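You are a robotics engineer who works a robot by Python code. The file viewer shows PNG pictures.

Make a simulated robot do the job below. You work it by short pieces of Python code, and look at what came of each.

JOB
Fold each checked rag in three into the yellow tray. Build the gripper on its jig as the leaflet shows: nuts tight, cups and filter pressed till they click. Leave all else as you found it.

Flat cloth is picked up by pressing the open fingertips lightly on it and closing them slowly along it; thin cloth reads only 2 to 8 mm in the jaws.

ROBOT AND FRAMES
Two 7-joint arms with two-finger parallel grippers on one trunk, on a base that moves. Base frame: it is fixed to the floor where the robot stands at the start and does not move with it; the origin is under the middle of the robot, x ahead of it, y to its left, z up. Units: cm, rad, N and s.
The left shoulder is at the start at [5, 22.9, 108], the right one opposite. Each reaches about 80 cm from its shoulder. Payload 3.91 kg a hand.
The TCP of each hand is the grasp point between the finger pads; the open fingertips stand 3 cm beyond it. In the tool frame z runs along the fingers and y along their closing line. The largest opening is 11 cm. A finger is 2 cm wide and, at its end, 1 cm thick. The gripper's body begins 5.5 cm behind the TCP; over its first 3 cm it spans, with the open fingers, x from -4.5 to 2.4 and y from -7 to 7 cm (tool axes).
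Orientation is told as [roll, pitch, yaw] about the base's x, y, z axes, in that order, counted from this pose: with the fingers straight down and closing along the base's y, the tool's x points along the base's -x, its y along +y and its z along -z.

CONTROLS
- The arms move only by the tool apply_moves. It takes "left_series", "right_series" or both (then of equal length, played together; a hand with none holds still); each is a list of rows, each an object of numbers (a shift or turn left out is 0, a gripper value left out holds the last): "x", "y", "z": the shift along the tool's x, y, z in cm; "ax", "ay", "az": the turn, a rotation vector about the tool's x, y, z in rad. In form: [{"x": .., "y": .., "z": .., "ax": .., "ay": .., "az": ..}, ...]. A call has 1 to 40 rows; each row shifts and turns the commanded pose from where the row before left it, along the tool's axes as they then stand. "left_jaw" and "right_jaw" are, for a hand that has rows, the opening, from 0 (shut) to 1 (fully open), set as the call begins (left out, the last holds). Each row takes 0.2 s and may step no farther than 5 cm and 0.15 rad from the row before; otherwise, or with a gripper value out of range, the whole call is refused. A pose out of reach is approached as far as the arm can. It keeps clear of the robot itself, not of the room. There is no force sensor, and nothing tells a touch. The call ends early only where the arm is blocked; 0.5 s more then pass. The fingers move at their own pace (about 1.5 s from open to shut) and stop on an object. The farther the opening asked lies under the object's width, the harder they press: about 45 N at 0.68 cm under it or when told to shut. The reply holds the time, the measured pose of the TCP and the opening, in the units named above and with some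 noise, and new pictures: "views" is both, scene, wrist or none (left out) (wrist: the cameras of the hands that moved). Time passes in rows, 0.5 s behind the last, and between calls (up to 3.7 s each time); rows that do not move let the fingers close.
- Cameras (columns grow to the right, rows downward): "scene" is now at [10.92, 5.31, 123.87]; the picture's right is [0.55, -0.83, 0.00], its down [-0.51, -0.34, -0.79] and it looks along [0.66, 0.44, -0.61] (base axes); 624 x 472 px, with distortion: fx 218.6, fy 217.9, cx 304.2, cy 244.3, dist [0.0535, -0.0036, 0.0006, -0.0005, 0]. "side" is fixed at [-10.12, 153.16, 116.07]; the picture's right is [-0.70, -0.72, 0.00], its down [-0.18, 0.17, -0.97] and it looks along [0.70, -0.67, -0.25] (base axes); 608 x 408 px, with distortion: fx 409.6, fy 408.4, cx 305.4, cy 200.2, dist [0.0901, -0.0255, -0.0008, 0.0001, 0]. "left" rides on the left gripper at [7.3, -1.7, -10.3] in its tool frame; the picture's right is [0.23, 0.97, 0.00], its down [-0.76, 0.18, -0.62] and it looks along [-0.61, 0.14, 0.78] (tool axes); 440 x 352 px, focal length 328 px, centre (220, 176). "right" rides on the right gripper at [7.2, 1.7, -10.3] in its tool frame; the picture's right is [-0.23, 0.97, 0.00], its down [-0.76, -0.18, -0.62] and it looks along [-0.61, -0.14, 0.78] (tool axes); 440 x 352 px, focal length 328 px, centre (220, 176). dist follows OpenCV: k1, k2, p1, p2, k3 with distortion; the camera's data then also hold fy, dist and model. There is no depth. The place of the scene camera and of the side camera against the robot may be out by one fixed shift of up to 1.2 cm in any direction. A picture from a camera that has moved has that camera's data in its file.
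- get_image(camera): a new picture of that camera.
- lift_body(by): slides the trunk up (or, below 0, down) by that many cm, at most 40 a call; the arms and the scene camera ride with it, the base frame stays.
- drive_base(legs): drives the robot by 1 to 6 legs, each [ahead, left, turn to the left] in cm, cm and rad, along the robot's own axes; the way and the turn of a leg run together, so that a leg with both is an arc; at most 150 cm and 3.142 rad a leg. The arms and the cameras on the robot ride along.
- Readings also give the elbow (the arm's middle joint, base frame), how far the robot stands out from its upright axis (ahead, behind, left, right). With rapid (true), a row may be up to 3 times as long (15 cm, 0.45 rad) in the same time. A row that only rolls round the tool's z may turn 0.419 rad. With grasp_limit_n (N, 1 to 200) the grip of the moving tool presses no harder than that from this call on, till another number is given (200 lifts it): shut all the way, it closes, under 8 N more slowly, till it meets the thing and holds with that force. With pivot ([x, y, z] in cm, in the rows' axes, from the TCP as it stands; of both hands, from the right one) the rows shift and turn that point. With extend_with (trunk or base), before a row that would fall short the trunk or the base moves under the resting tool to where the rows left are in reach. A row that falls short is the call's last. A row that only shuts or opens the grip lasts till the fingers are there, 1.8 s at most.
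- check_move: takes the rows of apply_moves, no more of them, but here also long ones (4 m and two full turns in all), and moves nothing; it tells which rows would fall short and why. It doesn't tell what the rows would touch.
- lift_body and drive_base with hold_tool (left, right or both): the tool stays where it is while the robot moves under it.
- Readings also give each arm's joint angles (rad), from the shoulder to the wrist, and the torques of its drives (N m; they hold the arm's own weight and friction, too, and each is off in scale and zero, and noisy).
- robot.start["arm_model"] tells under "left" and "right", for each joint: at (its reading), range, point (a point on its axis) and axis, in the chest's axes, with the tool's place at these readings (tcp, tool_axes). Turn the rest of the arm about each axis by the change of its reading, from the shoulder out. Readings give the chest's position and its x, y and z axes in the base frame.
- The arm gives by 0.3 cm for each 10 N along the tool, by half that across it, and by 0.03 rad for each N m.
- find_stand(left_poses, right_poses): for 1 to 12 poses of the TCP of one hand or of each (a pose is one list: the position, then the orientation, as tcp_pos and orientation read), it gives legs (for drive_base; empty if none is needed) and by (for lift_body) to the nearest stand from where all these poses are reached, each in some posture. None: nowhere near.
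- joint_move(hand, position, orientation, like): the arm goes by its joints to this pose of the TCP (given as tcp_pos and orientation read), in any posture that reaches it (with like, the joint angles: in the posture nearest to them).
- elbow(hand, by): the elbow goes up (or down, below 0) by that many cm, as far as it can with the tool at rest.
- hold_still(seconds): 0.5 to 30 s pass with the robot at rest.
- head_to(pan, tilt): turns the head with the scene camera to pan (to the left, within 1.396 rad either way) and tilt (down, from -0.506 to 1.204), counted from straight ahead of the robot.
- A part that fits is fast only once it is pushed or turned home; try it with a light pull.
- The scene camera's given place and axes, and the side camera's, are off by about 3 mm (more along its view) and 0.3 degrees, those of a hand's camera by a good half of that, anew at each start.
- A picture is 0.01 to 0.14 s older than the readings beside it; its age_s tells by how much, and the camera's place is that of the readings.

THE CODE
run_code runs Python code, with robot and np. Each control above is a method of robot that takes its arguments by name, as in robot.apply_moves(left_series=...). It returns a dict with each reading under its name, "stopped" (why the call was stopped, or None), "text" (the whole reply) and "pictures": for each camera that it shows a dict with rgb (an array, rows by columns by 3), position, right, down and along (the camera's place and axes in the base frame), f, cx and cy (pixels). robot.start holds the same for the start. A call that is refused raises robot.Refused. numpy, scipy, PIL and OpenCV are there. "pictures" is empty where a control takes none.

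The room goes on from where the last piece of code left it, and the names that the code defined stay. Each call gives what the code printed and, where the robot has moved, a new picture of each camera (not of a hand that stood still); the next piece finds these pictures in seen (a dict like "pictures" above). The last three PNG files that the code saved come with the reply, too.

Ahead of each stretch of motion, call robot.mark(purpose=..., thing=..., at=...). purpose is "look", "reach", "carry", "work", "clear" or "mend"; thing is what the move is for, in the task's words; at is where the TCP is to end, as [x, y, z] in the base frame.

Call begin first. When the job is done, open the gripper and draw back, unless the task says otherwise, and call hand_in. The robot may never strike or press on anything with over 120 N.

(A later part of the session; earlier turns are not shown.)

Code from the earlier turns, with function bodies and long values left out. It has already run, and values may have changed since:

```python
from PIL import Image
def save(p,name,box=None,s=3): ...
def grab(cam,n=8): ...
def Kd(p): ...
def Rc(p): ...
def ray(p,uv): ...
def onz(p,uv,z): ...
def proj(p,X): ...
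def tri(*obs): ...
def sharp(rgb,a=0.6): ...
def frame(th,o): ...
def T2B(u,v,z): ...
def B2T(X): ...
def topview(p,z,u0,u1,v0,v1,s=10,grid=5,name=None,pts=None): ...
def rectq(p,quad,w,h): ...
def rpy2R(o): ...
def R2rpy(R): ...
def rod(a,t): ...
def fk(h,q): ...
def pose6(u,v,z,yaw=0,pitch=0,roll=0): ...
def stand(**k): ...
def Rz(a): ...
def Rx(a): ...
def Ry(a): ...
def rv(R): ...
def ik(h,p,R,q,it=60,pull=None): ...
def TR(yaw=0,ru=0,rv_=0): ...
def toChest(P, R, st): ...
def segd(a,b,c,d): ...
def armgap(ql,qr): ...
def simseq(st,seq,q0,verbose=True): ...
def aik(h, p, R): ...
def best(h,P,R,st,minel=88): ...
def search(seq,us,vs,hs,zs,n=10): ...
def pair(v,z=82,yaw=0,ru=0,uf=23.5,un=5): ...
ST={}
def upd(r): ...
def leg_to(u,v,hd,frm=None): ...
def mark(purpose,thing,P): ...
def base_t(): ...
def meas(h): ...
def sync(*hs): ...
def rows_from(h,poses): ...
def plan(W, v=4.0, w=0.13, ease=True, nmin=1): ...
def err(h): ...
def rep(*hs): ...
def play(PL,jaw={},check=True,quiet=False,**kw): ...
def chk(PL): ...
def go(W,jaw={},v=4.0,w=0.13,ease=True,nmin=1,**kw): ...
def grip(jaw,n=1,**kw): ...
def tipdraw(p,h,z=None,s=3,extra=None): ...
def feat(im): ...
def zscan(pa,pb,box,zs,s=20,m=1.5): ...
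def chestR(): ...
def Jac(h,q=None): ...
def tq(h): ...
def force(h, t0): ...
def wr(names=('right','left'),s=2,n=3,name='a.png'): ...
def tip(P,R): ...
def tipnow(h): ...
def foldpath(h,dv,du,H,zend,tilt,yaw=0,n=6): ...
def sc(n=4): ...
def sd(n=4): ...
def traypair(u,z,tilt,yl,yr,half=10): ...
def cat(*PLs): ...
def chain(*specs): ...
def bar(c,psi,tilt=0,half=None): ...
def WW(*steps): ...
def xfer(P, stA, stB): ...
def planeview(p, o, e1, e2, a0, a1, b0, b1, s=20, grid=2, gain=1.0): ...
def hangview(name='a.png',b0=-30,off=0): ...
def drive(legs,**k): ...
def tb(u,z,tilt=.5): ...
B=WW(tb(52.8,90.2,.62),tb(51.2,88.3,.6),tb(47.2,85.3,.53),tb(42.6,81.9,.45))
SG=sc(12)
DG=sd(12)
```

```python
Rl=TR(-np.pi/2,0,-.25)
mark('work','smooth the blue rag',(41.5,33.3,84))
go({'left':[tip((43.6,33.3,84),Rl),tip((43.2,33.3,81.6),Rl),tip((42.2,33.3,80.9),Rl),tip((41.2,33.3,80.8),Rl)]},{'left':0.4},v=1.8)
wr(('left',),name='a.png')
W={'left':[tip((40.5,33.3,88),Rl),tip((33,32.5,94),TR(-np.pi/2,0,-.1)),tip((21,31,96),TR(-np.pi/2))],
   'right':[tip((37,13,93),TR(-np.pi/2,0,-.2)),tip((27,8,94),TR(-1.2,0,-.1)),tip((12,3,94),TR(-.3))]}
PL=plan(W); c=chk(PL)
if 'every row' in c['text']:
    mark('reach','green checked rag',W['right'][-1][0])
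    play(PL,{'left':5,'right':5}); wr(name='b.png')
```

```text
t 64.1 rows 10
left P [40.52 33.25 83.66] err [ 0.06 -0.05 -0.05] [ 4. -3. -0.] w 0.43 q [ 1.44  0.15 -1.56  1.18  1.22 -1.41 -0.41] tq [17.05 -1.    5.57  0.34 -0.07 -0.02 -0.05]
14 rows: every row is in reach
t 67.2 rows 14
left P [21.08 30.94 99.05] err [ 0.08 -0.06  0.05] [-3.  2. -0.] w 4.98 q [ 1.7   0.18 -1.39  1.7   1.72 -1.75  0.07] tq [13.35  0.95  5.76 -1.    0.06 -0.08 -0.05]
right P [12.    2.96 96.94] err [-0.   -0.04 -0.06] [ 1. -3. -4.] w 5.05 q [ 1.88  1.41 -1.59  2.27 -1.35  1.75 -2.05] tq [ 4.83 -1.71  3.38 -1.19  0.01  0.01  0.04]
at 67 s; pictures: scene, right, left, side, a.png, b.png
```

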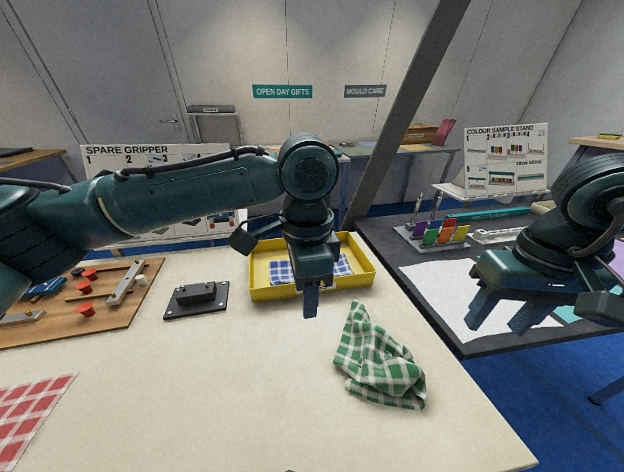

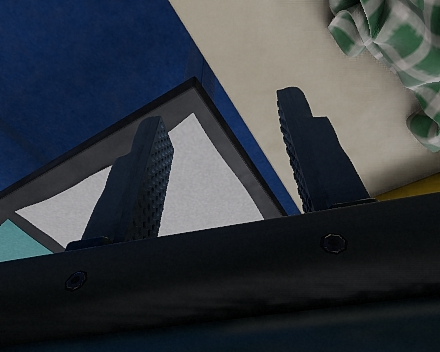

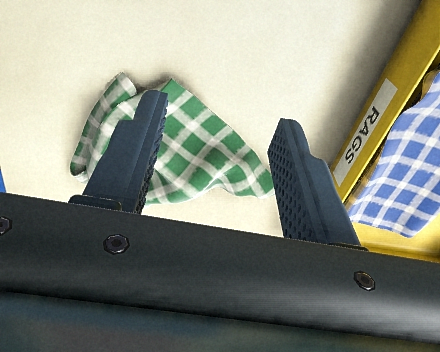

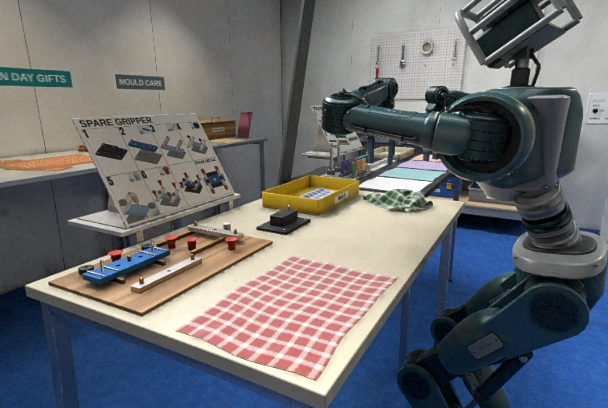

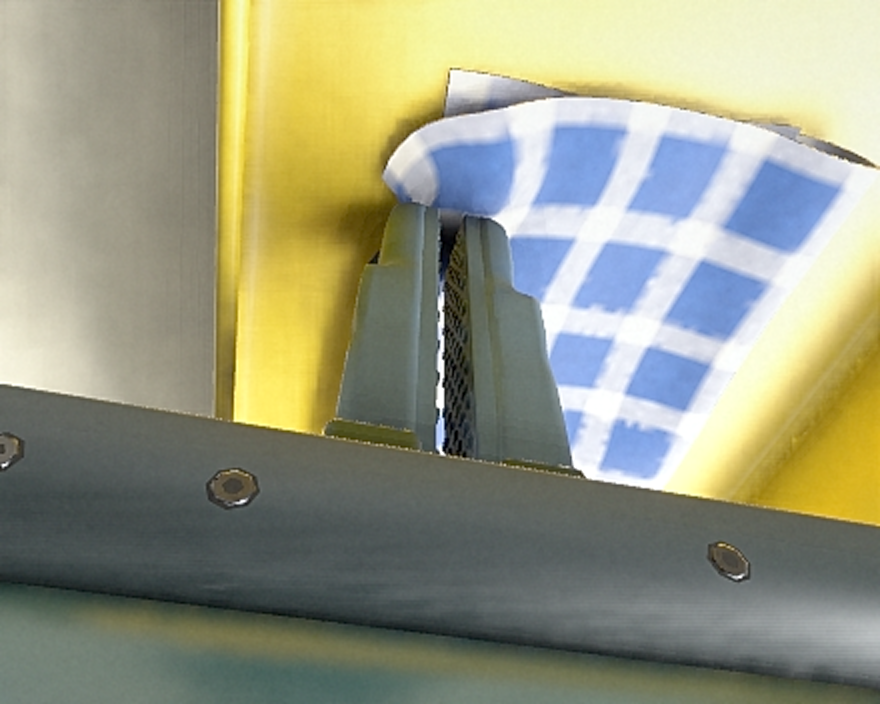

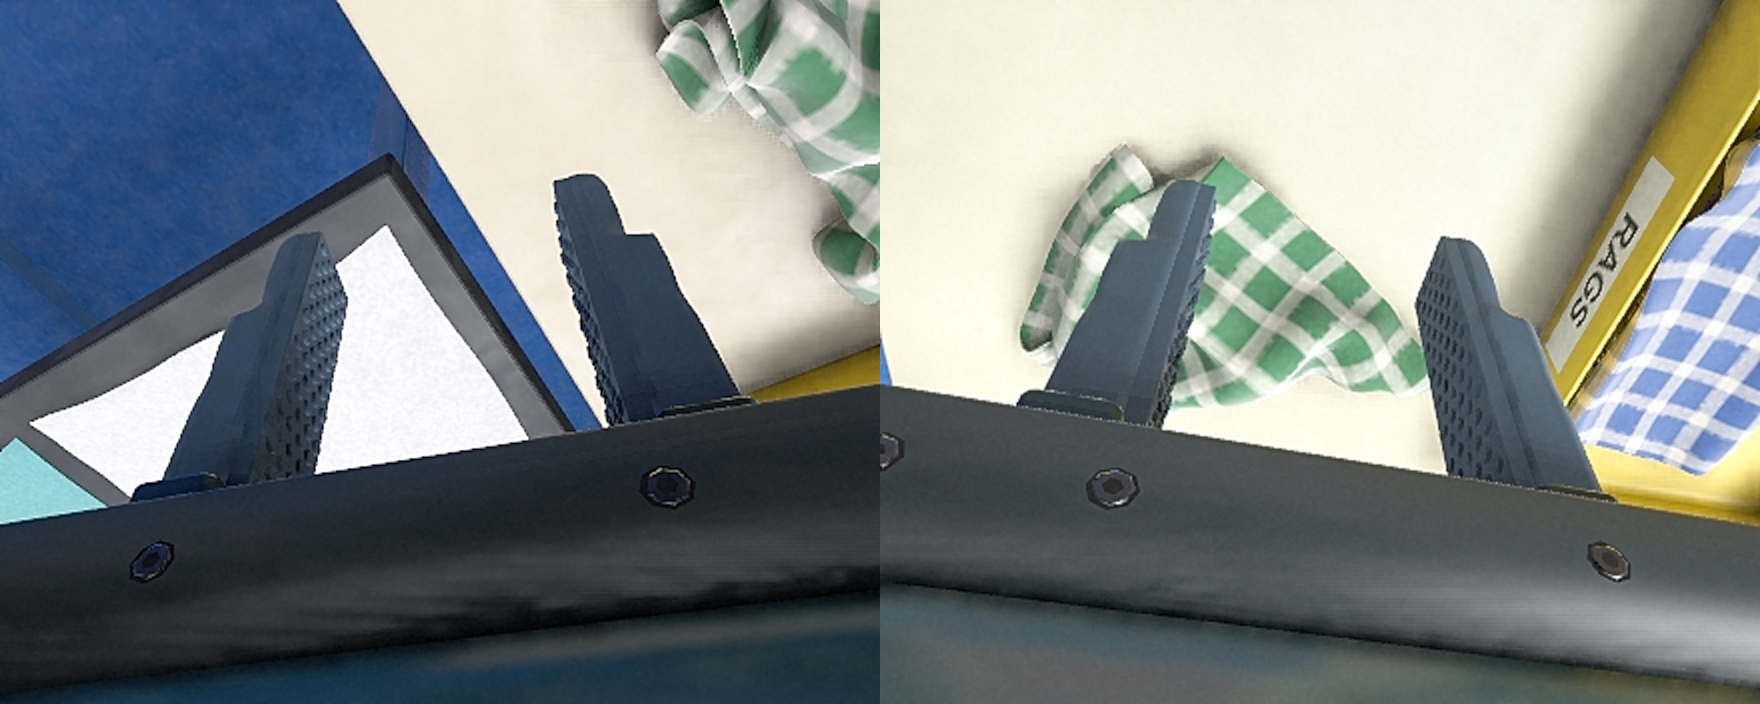

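```python
SG=sc(10); LG=grab('left',4); RG=grab('right',4); DG=sd(10)
Image.fromarray(np.hstack([topview(p,80.8,34,60,8,40,20,grid=2) for p in (SG,LG)])).save('a.png')
Image.fromarray(np.hstack([topview(p,81.5,4,36,4,28,22,grid=2) for p in (SG,LG,RG)])).save('b.png')
save(DG,'c.png',(255,165,365,222),12)
```

```text
at 67 s; pictures: a.png, b.png, c.png
```

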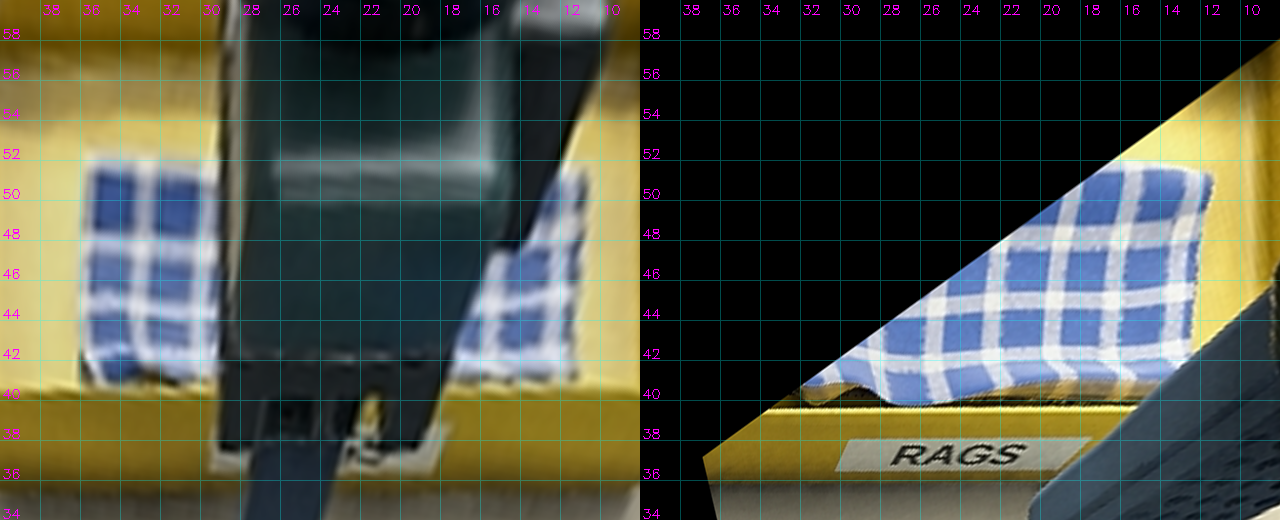

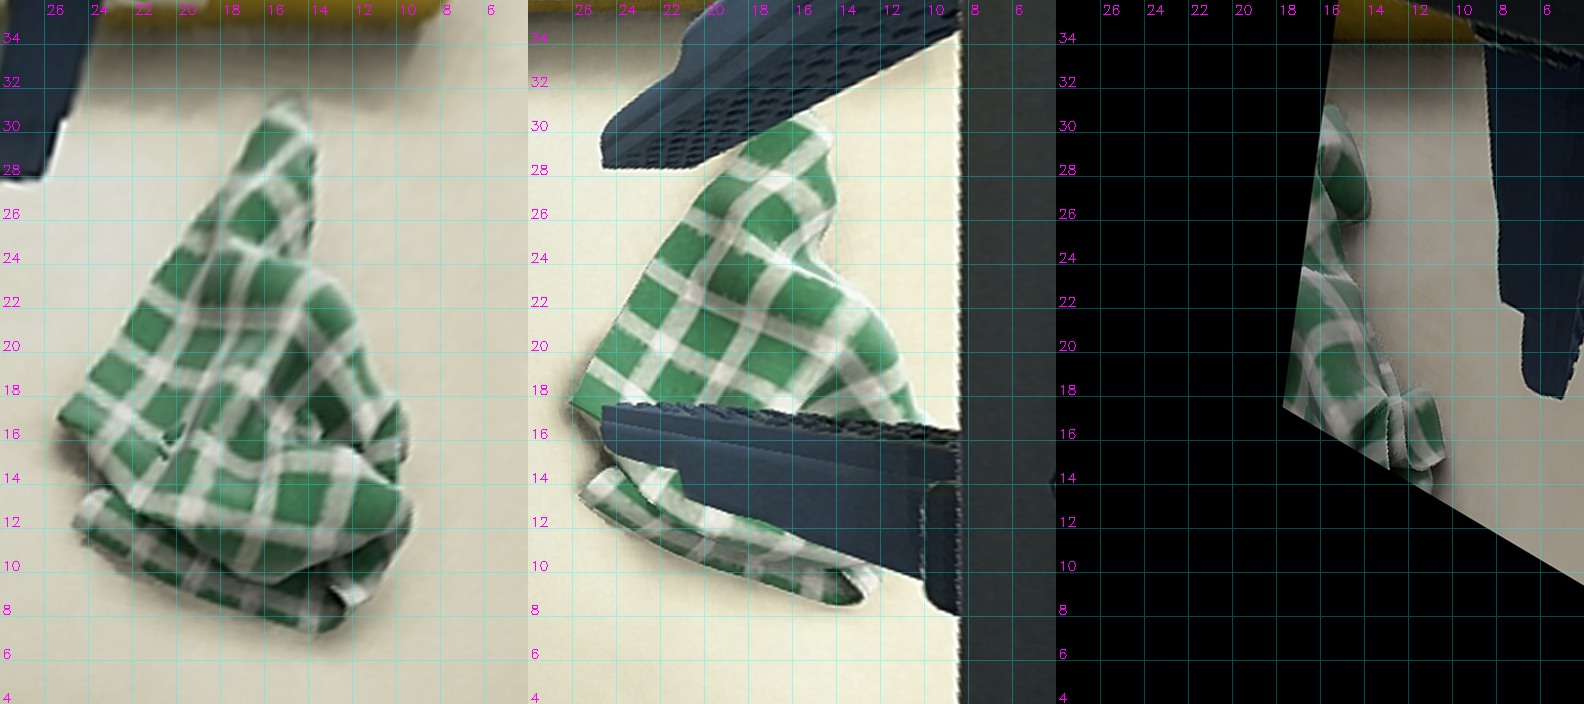

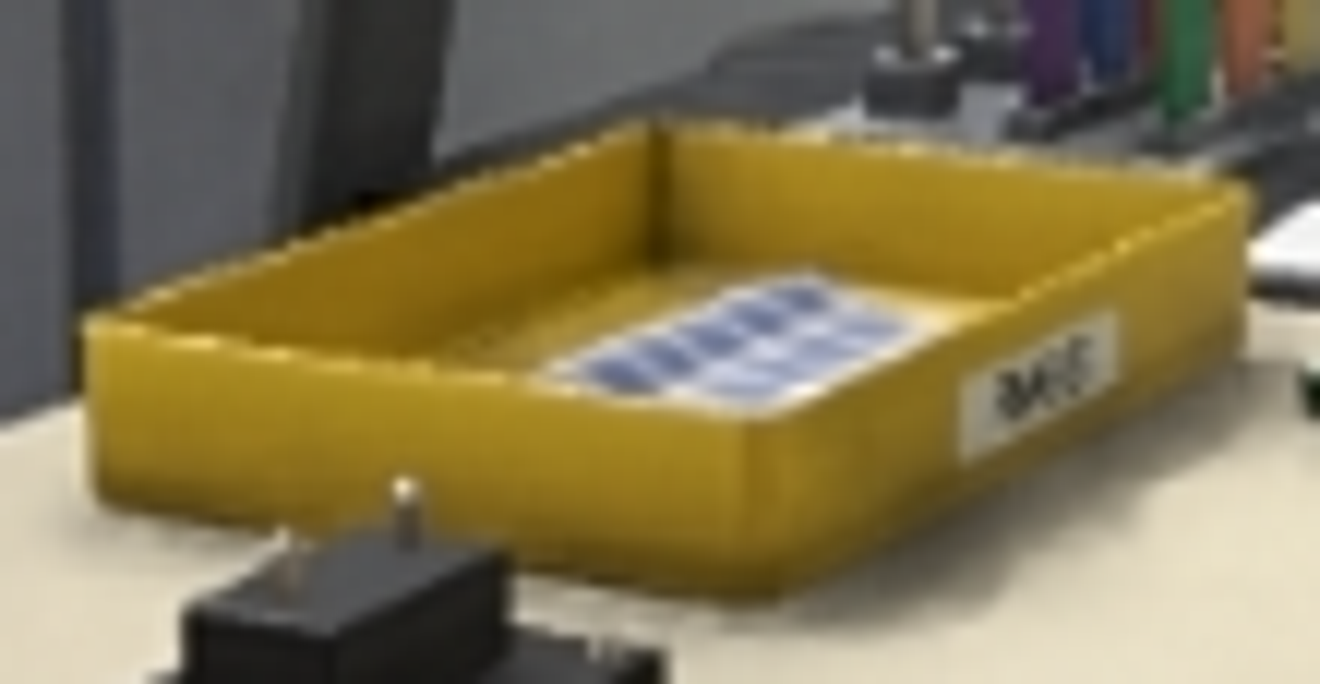

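```python
mark('reach','green rag, far corner',(29.5,15.9,83))
W={'right':[tip((23,11,91),TR(-.3)),tip((29.3,15.8,84.5),TR(-.25))]}
go(W,{'right':4.5}); wr(name='a.png')
RG2=grab('right',3)
Image.fromarray(np.hstack([topview(p,81,22,36,10,24,40,grid=1) for p in (RG2,grab('left',2))])).save('b.png')
```

```text
t 69.3 rows 8
right P [29.37 15.71 87.42] err [ 0.07 -0.09 -0.08] [ 4.  2. -2.] w 4.55 q [ 1.65  0.69 -1.72  1.69 -1.52  1.46 -2.  ] tq [11.39  1.03  4.32  0.31 -0.04 -0.15 -0.07]
at 69 s; pictures: scene, right, side, a.png, b.png
```

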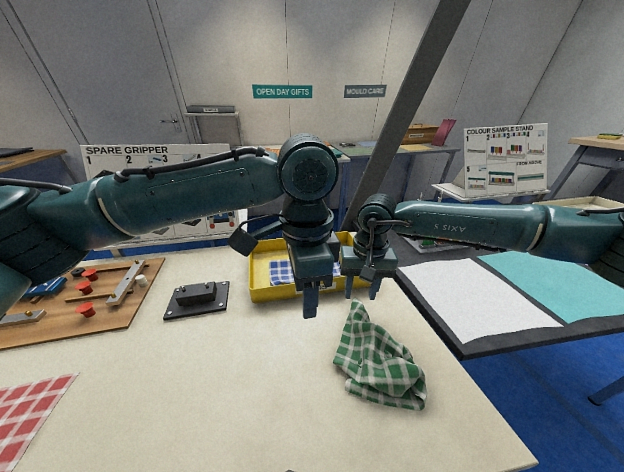

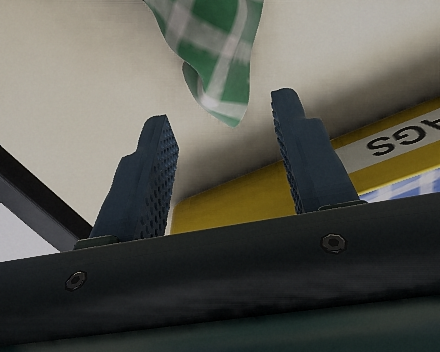

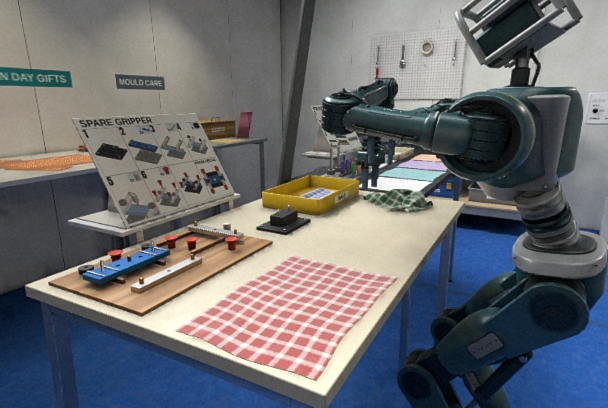

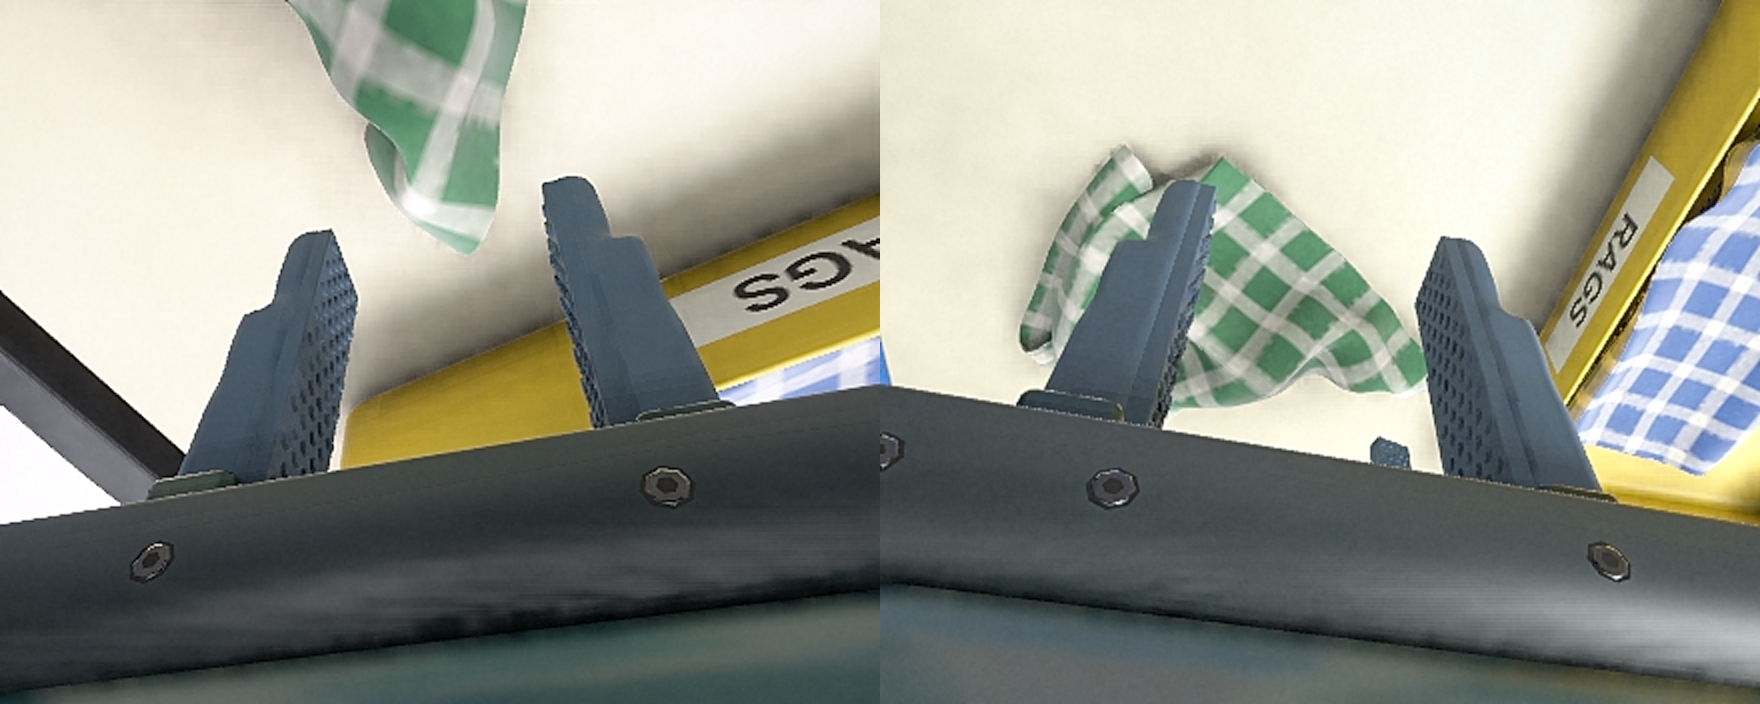

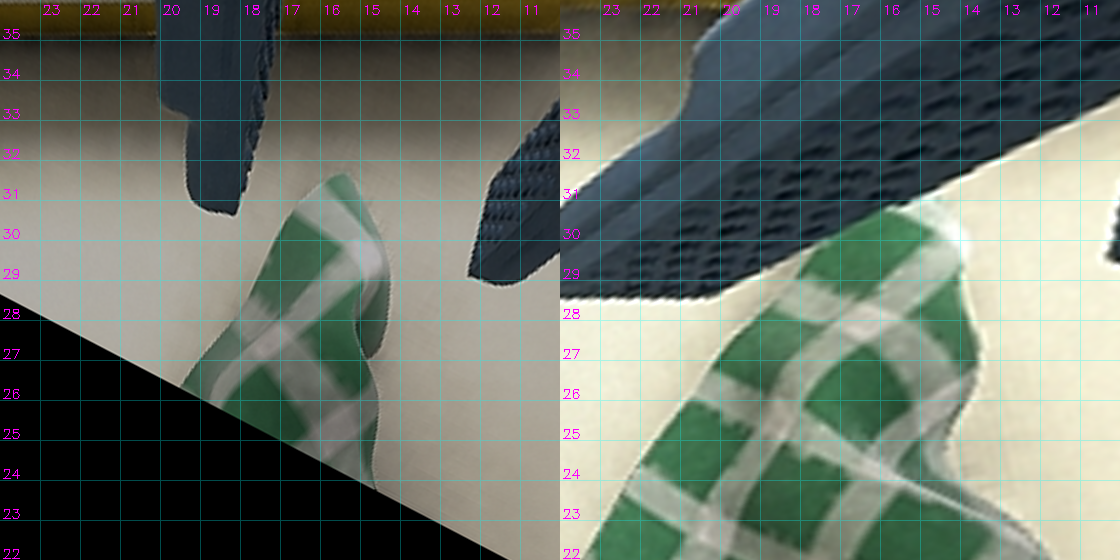

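```python
go({'right':[tip((29.7,15.9,80.05),TR(-.35))]},v=1.8)
grip({'right':0},grasp_limit_n=7); wr(('right',),name='a.png')
if ST['right_grip_width']>0.12:
    W={'right':[tip((28.5,16,90),TR(-.35)),tip((25,18,106),TR(-.2,0,-.15)),tip((23,19,118),TR(0,0,-.35))],
       'left':[tip((21,36,97),TR(-np.pi/2,-.25)),tip((22,41,97),TR(-np.pi/2,-.55)),tip((23,43,97),TR(-np.pi/2,-.8))]}
    PL=plan(W,v=3.2); c=chk(PL)
    if 'every row' in c['text']:
        mark('work','spread the green rag',W['right'][-1][0])
        play(PL); wr(name='b.png')
```

```text
t 70.7 rows 5
right P [29.81 15.84 83.03] err [ 0.11 -0.06 -0.02] [ 2.  2. -6.] w 4.55 q [ 1.58  0.67 -1.77  1.66 -1.58  1.38 -1.9 ] tq [11.45  1.14  4.65 -0.25  0.08 -0.04 -0.06]
t 73.6 rows 1
right P [29.81 15.84 83.05] err [ 0.11 -0.06  0.  ] [ 4.  2. -6.] w 0.26 q [ 1.58  0.67 -1.77  1.66 -1.58  1.37 -1.9 ] tq [11.71  0.47  4.13 -0.16 -0.06 -0.07 -0.01]
14 rows: every row is in reach
t 76.9 rows 14
right P [ 21.98  18.85 120.79] err [ 0.01 -0.15 -0.03] [ 5. -1. -5.] w 0.26 q [ 2.32  0.67 -1.48  1.73 -1.18  1.81 -2.1 ] tq [ 8.58 -0.12  3.54 -2.17 -0.17 -0.16  0.03]
left P [23.14 45.09 99.13] err [ 0.14 -0.07  0.04] [ 1.  1. -2.] w 4.98 q [ 1.23  1.04 -1.01  2.13  1.89 -1.15 -0.45] tq [10.45  2.18  5.43 -0.39  0.3   0.58  0.05]
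at 77 s; pictures: scene, right, left, side, a.png, b.png
```

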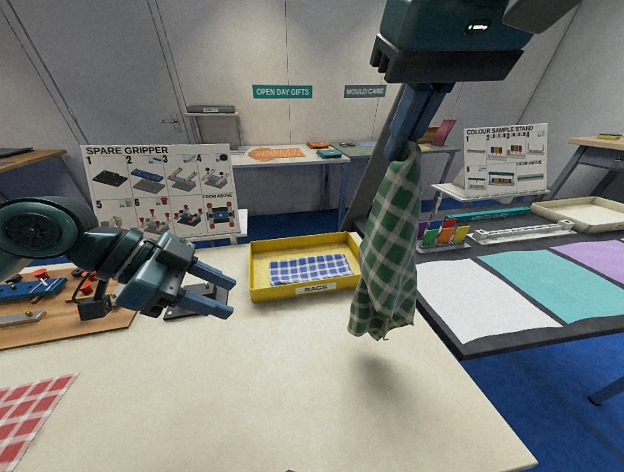

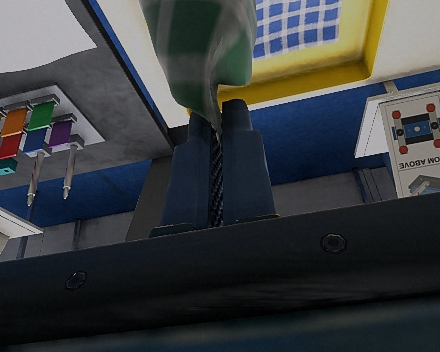

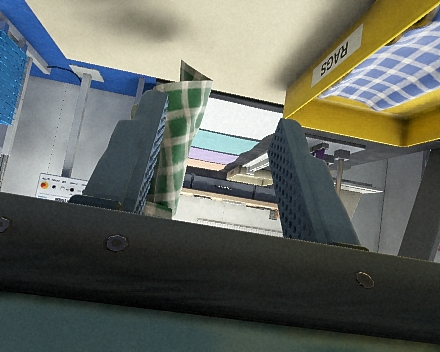

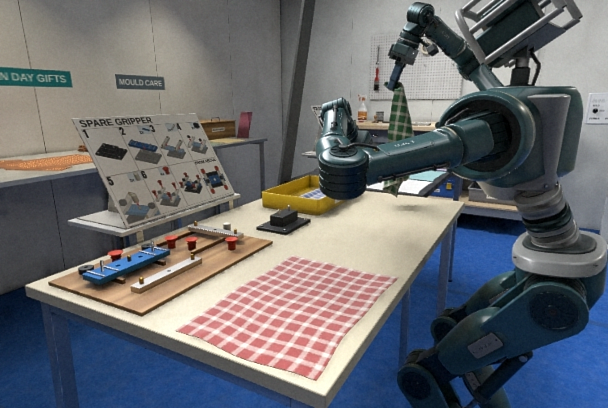

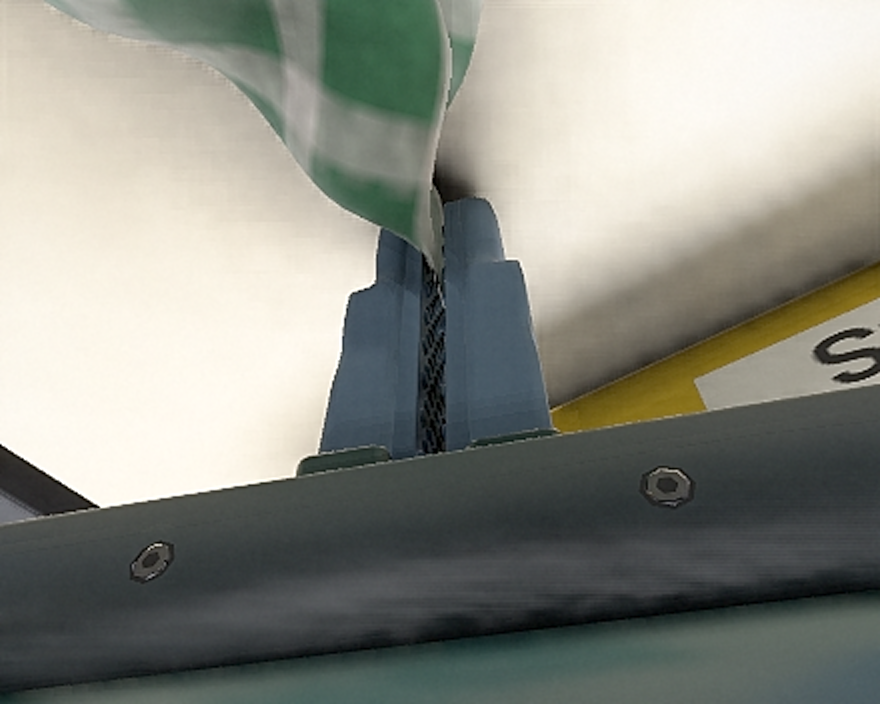

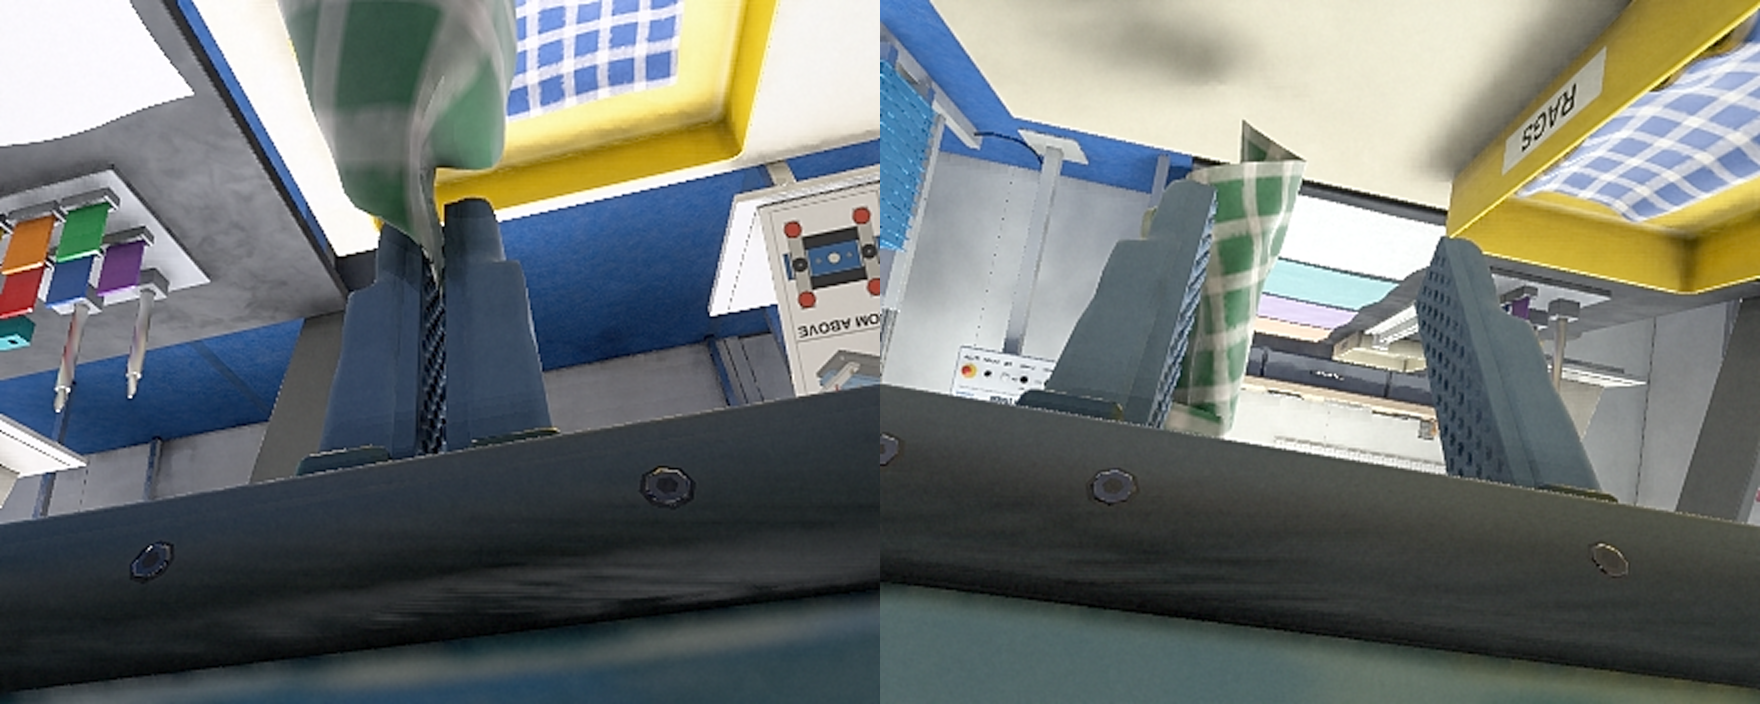

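```python
SH1=sc(12); DH1=sd(12); LH1=grab('left',6)
def gam(rgb,g=1.6): return 255*(np.clip(rgb,0,255)/255)**(1/g)
save(gam(sharp(SH1['rgb'],.4)),'a.png',(325,125,445,350),5.5)
save(gam(sharp(DH1['rgb'],.4)),'b.png',(365,70,430,205),9)
save(gam(LH1['rgb'],1.3)[::-1,::-1],'c.png',(200,110,340,310),5.5)
```

```text
at 81 s; pictures: a.png, b.png, c.png
```

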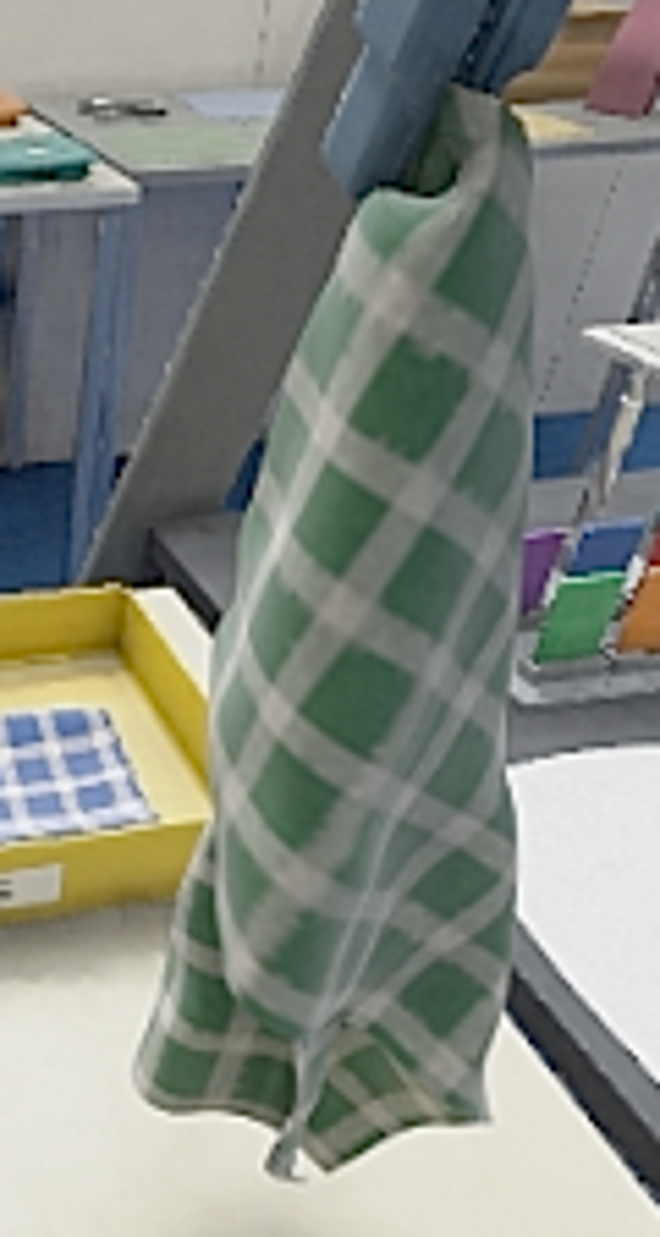

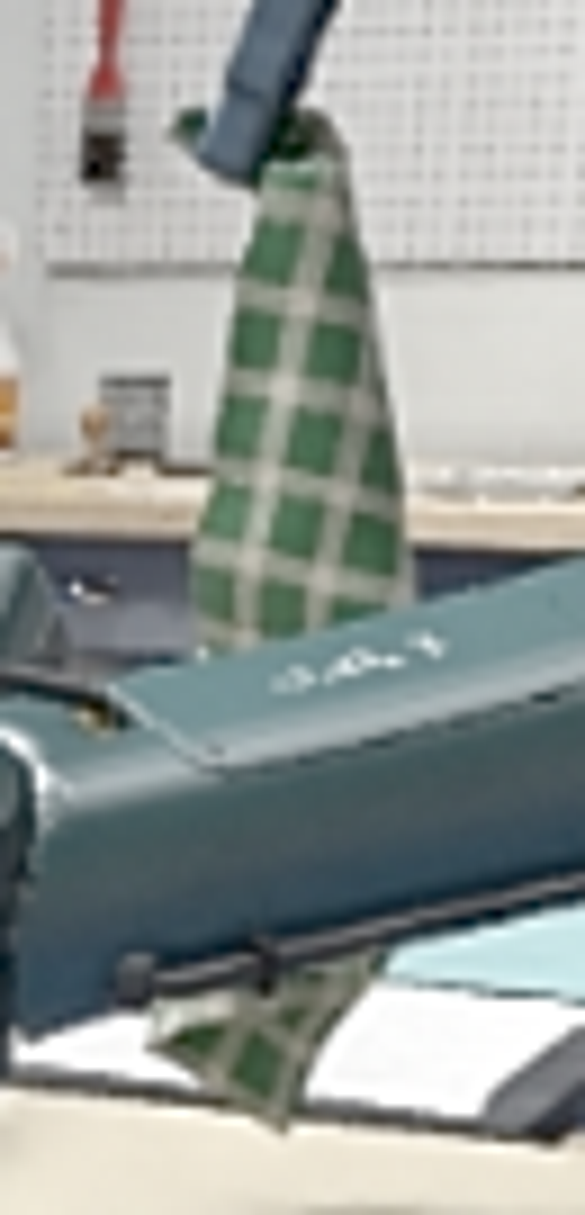

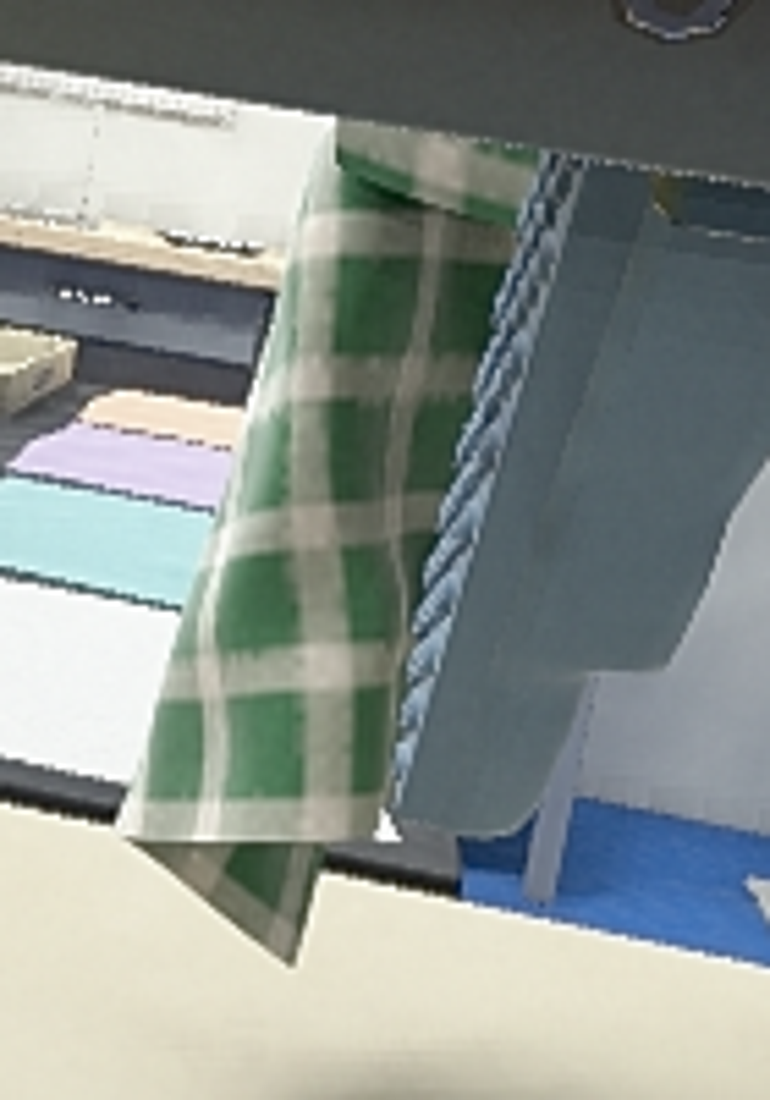

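```python
fl=lambda x,y:np.array([440-(200+x/5.5),352-(110+y/5.5)])
fs=lambda x,y:np.array([325+x/5.5,125+y/5.5]); fd=lambda x,y:np.array([365+x/9,70+y/9])
for nm,obs in {'low L+D':[(LH1,fl(292,965)),(DH1,fd(287,1135))],'low L+S1':[(LH1,fl(292,965)),(SH1,fs(328,1172))],'low L+S2':[(LH1,fl(292,965)),(SH1,fs(275,1175))],
  'kink L+S':[(LH1,fl(125,835)),(SH1,fs(140,1085))],'kink2':[(LH1,fl(125,835)),(SH1,fs(245,1115))],'w L+S':[(LH1,fl(385,835)),(SH1,fs(140,1085))],'w2':[(LH1,fl(385,835)),(SH1,fs(275,1175))],'A':[(LH1,fl(338,160)),(SH1,fs(215,640))]}.items():
    X,e=tri(*obs); print(nm,B2T(X),e,np.linalg.norm(B2T(X)-tipnow('right')).round(1))
print(tipnow('right'),B2T(LH1['position']),B2T(SH1['position']))
a=planeview(SH1,(22,19,0),(-.4,-.92,0),(0,0,1),-12,12,80,122,22,2,1.6)
b=planeview(LH1,(22,22,0),(-1,0,0),(0,0,1),-12,12,80,122,22,2,1.3)
c=planeview(DH1,(22,22,0),(-1,0,0),(0,0,1),-12,12,80,122,22,2,1.6)
Image.fromarray(np.hstack([a,b,c])).save('a.png')
```

```text
low L+D [20.47 11.61 81.32] [array([-0.6,  0.8]), array([-0.2,  0.3])] 37.5
low L+S1 [20.32 12.7  81.45] [array([-1.4, -1.8]), array([-0.1, -1.5])] 37.2
low L+S2 [20.23 15.15 82.41] [array([-2.4, -2.9]), array([-0.1, -2.4])] 35.9
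kink L+S [23.67 19.8  85.9 ] [array([-7.4, -8.9]), array([-0.5, -6.7])] 32.1
kink2 [23.61 15.28 83.87] [array([ -9.5, -10.8]), array([-1.1, -9.2])] 34.3
w L+S [19.65 21.63 88.89] [array([2.1, 2.7]), array([-0.1,  2. ])] 29.4
w2 [18.41 16.84 86.43] [array([-4.7, -5.3]), array([-0.2, -4.9])] 32.0
A [ 23.72  19.05 103.09] [array([ 6. , 11.8]), array([1.5, 8.8])] 14.9
[ 23.  19. 118.] [ 21.39  57.48 101.1 ] [ -4.17  35.3  125.16]
at 81 s; pictures: a.png
```

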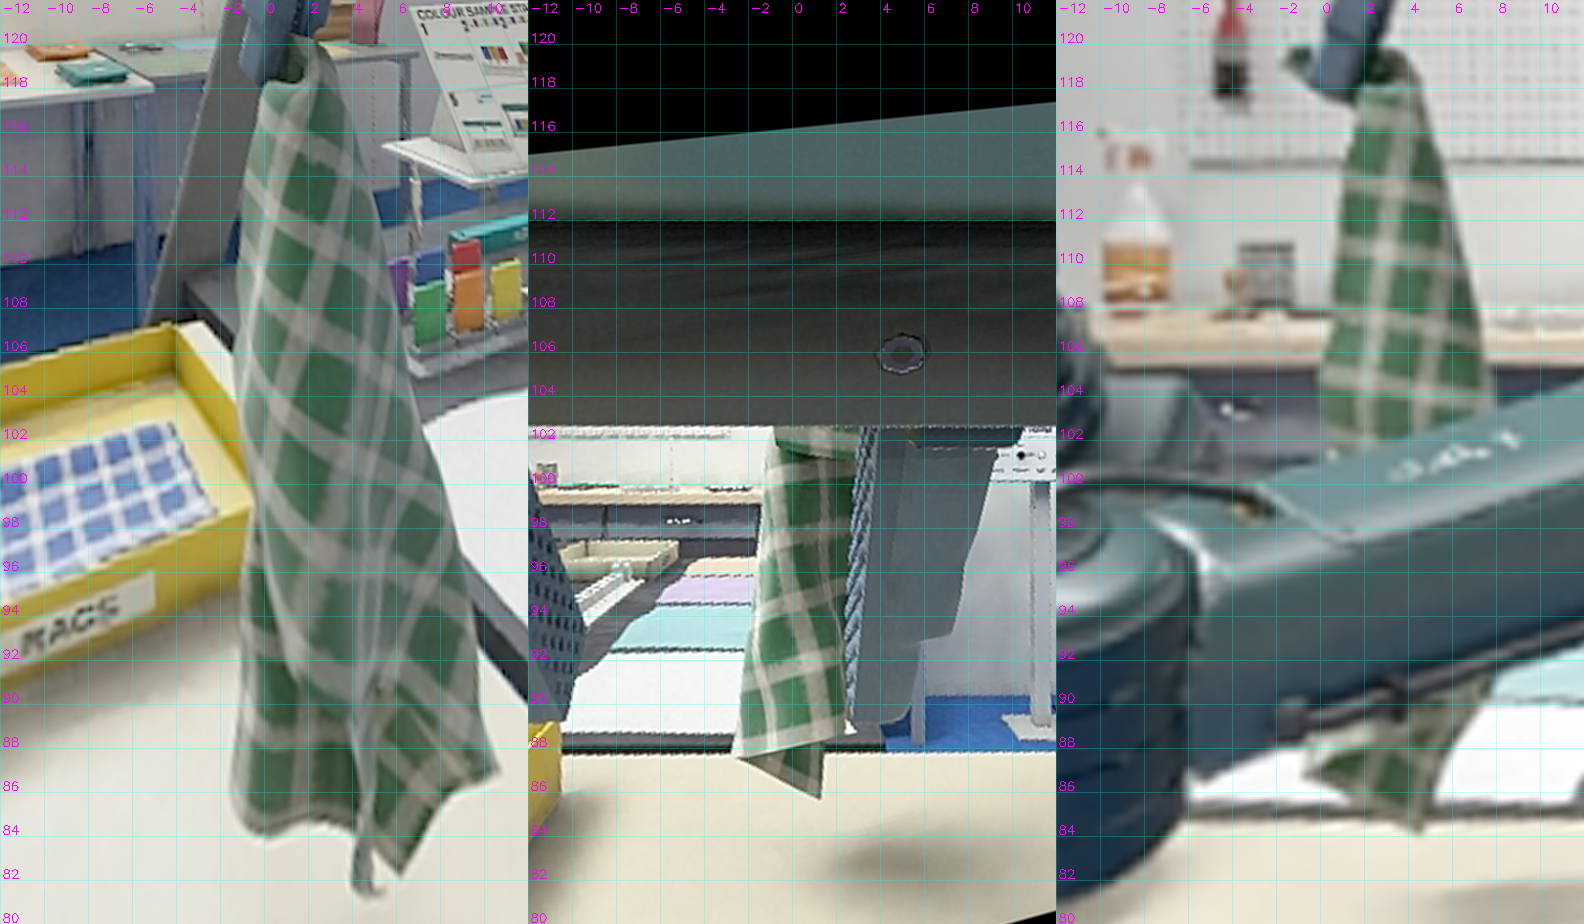

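```python
def aim(az,dn):
    # left hand pointing along azimuth az (table frame), dn below level, closing level, camera underneath
    return Rz(az+np.pi/2)@TR(-np.pi/2,-(np.pi/2-dn))
print(aim(-np.pi/2,.77)[:,2],TR(-np.pi/2,-.8)[:,2])
az=-np.pi/2-.3; d=np.array([np.cos(az),np.sin(az),0])
W={'right':[tip((22,27,120),Rz(1.05)@TR(0,0,-.35))],'left':[tip(np.array([22,27.5,106])-12*d,aim(az,.4))]}
PL=plan(W,v=2.5,w=.11); c=chk(PL)
if 'every row' in c['text']:
    mark('reach','green rag, second corner',W['left'][-1][0])
    play(PL,{'left':4}); robot.hold_still(seconds=1.0)
    SH2=sc(10); LH2=grab('left',4); DH2=sd(8)
    save(gam(sharp(SH2['rgb'],.4)),'a.png',(250,110,420,350),5)
    save(gam(LH2['rgb'],1.3)[::-1,::-1],'b.png',None,3)
```

```text
[ 0.   -0.72 -0.7 ] [ 0.   -0.72 -0.7 ]
12 rows: every row is in reach
t 84.3 rows 12
right P [ 21.56  25.92 122.83] err [ 0.07 -0.19  0.01] [ 1. -0. -5.] w 0.26 q [ 2.13  0.53 -1.22  1.56 -1.05  1.8  -3.01] tq [ 9.75  0.21  2.85 -1.95 -0.1  -0.28  0.03]
left P [ 26.55  41.48 107.19] err [ 0.19 -0.12  0.02] [-1.  3. -6.] w 3.99 q [ 1.21  0.79 -0.87  1.76  2.29 -1.26 -0.86] tq [12.93  1.42  5.84  0.66  0.66  0.51 -0.03]
at 86 s; pictures: scene, right, left, side, a.png, b.png
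```

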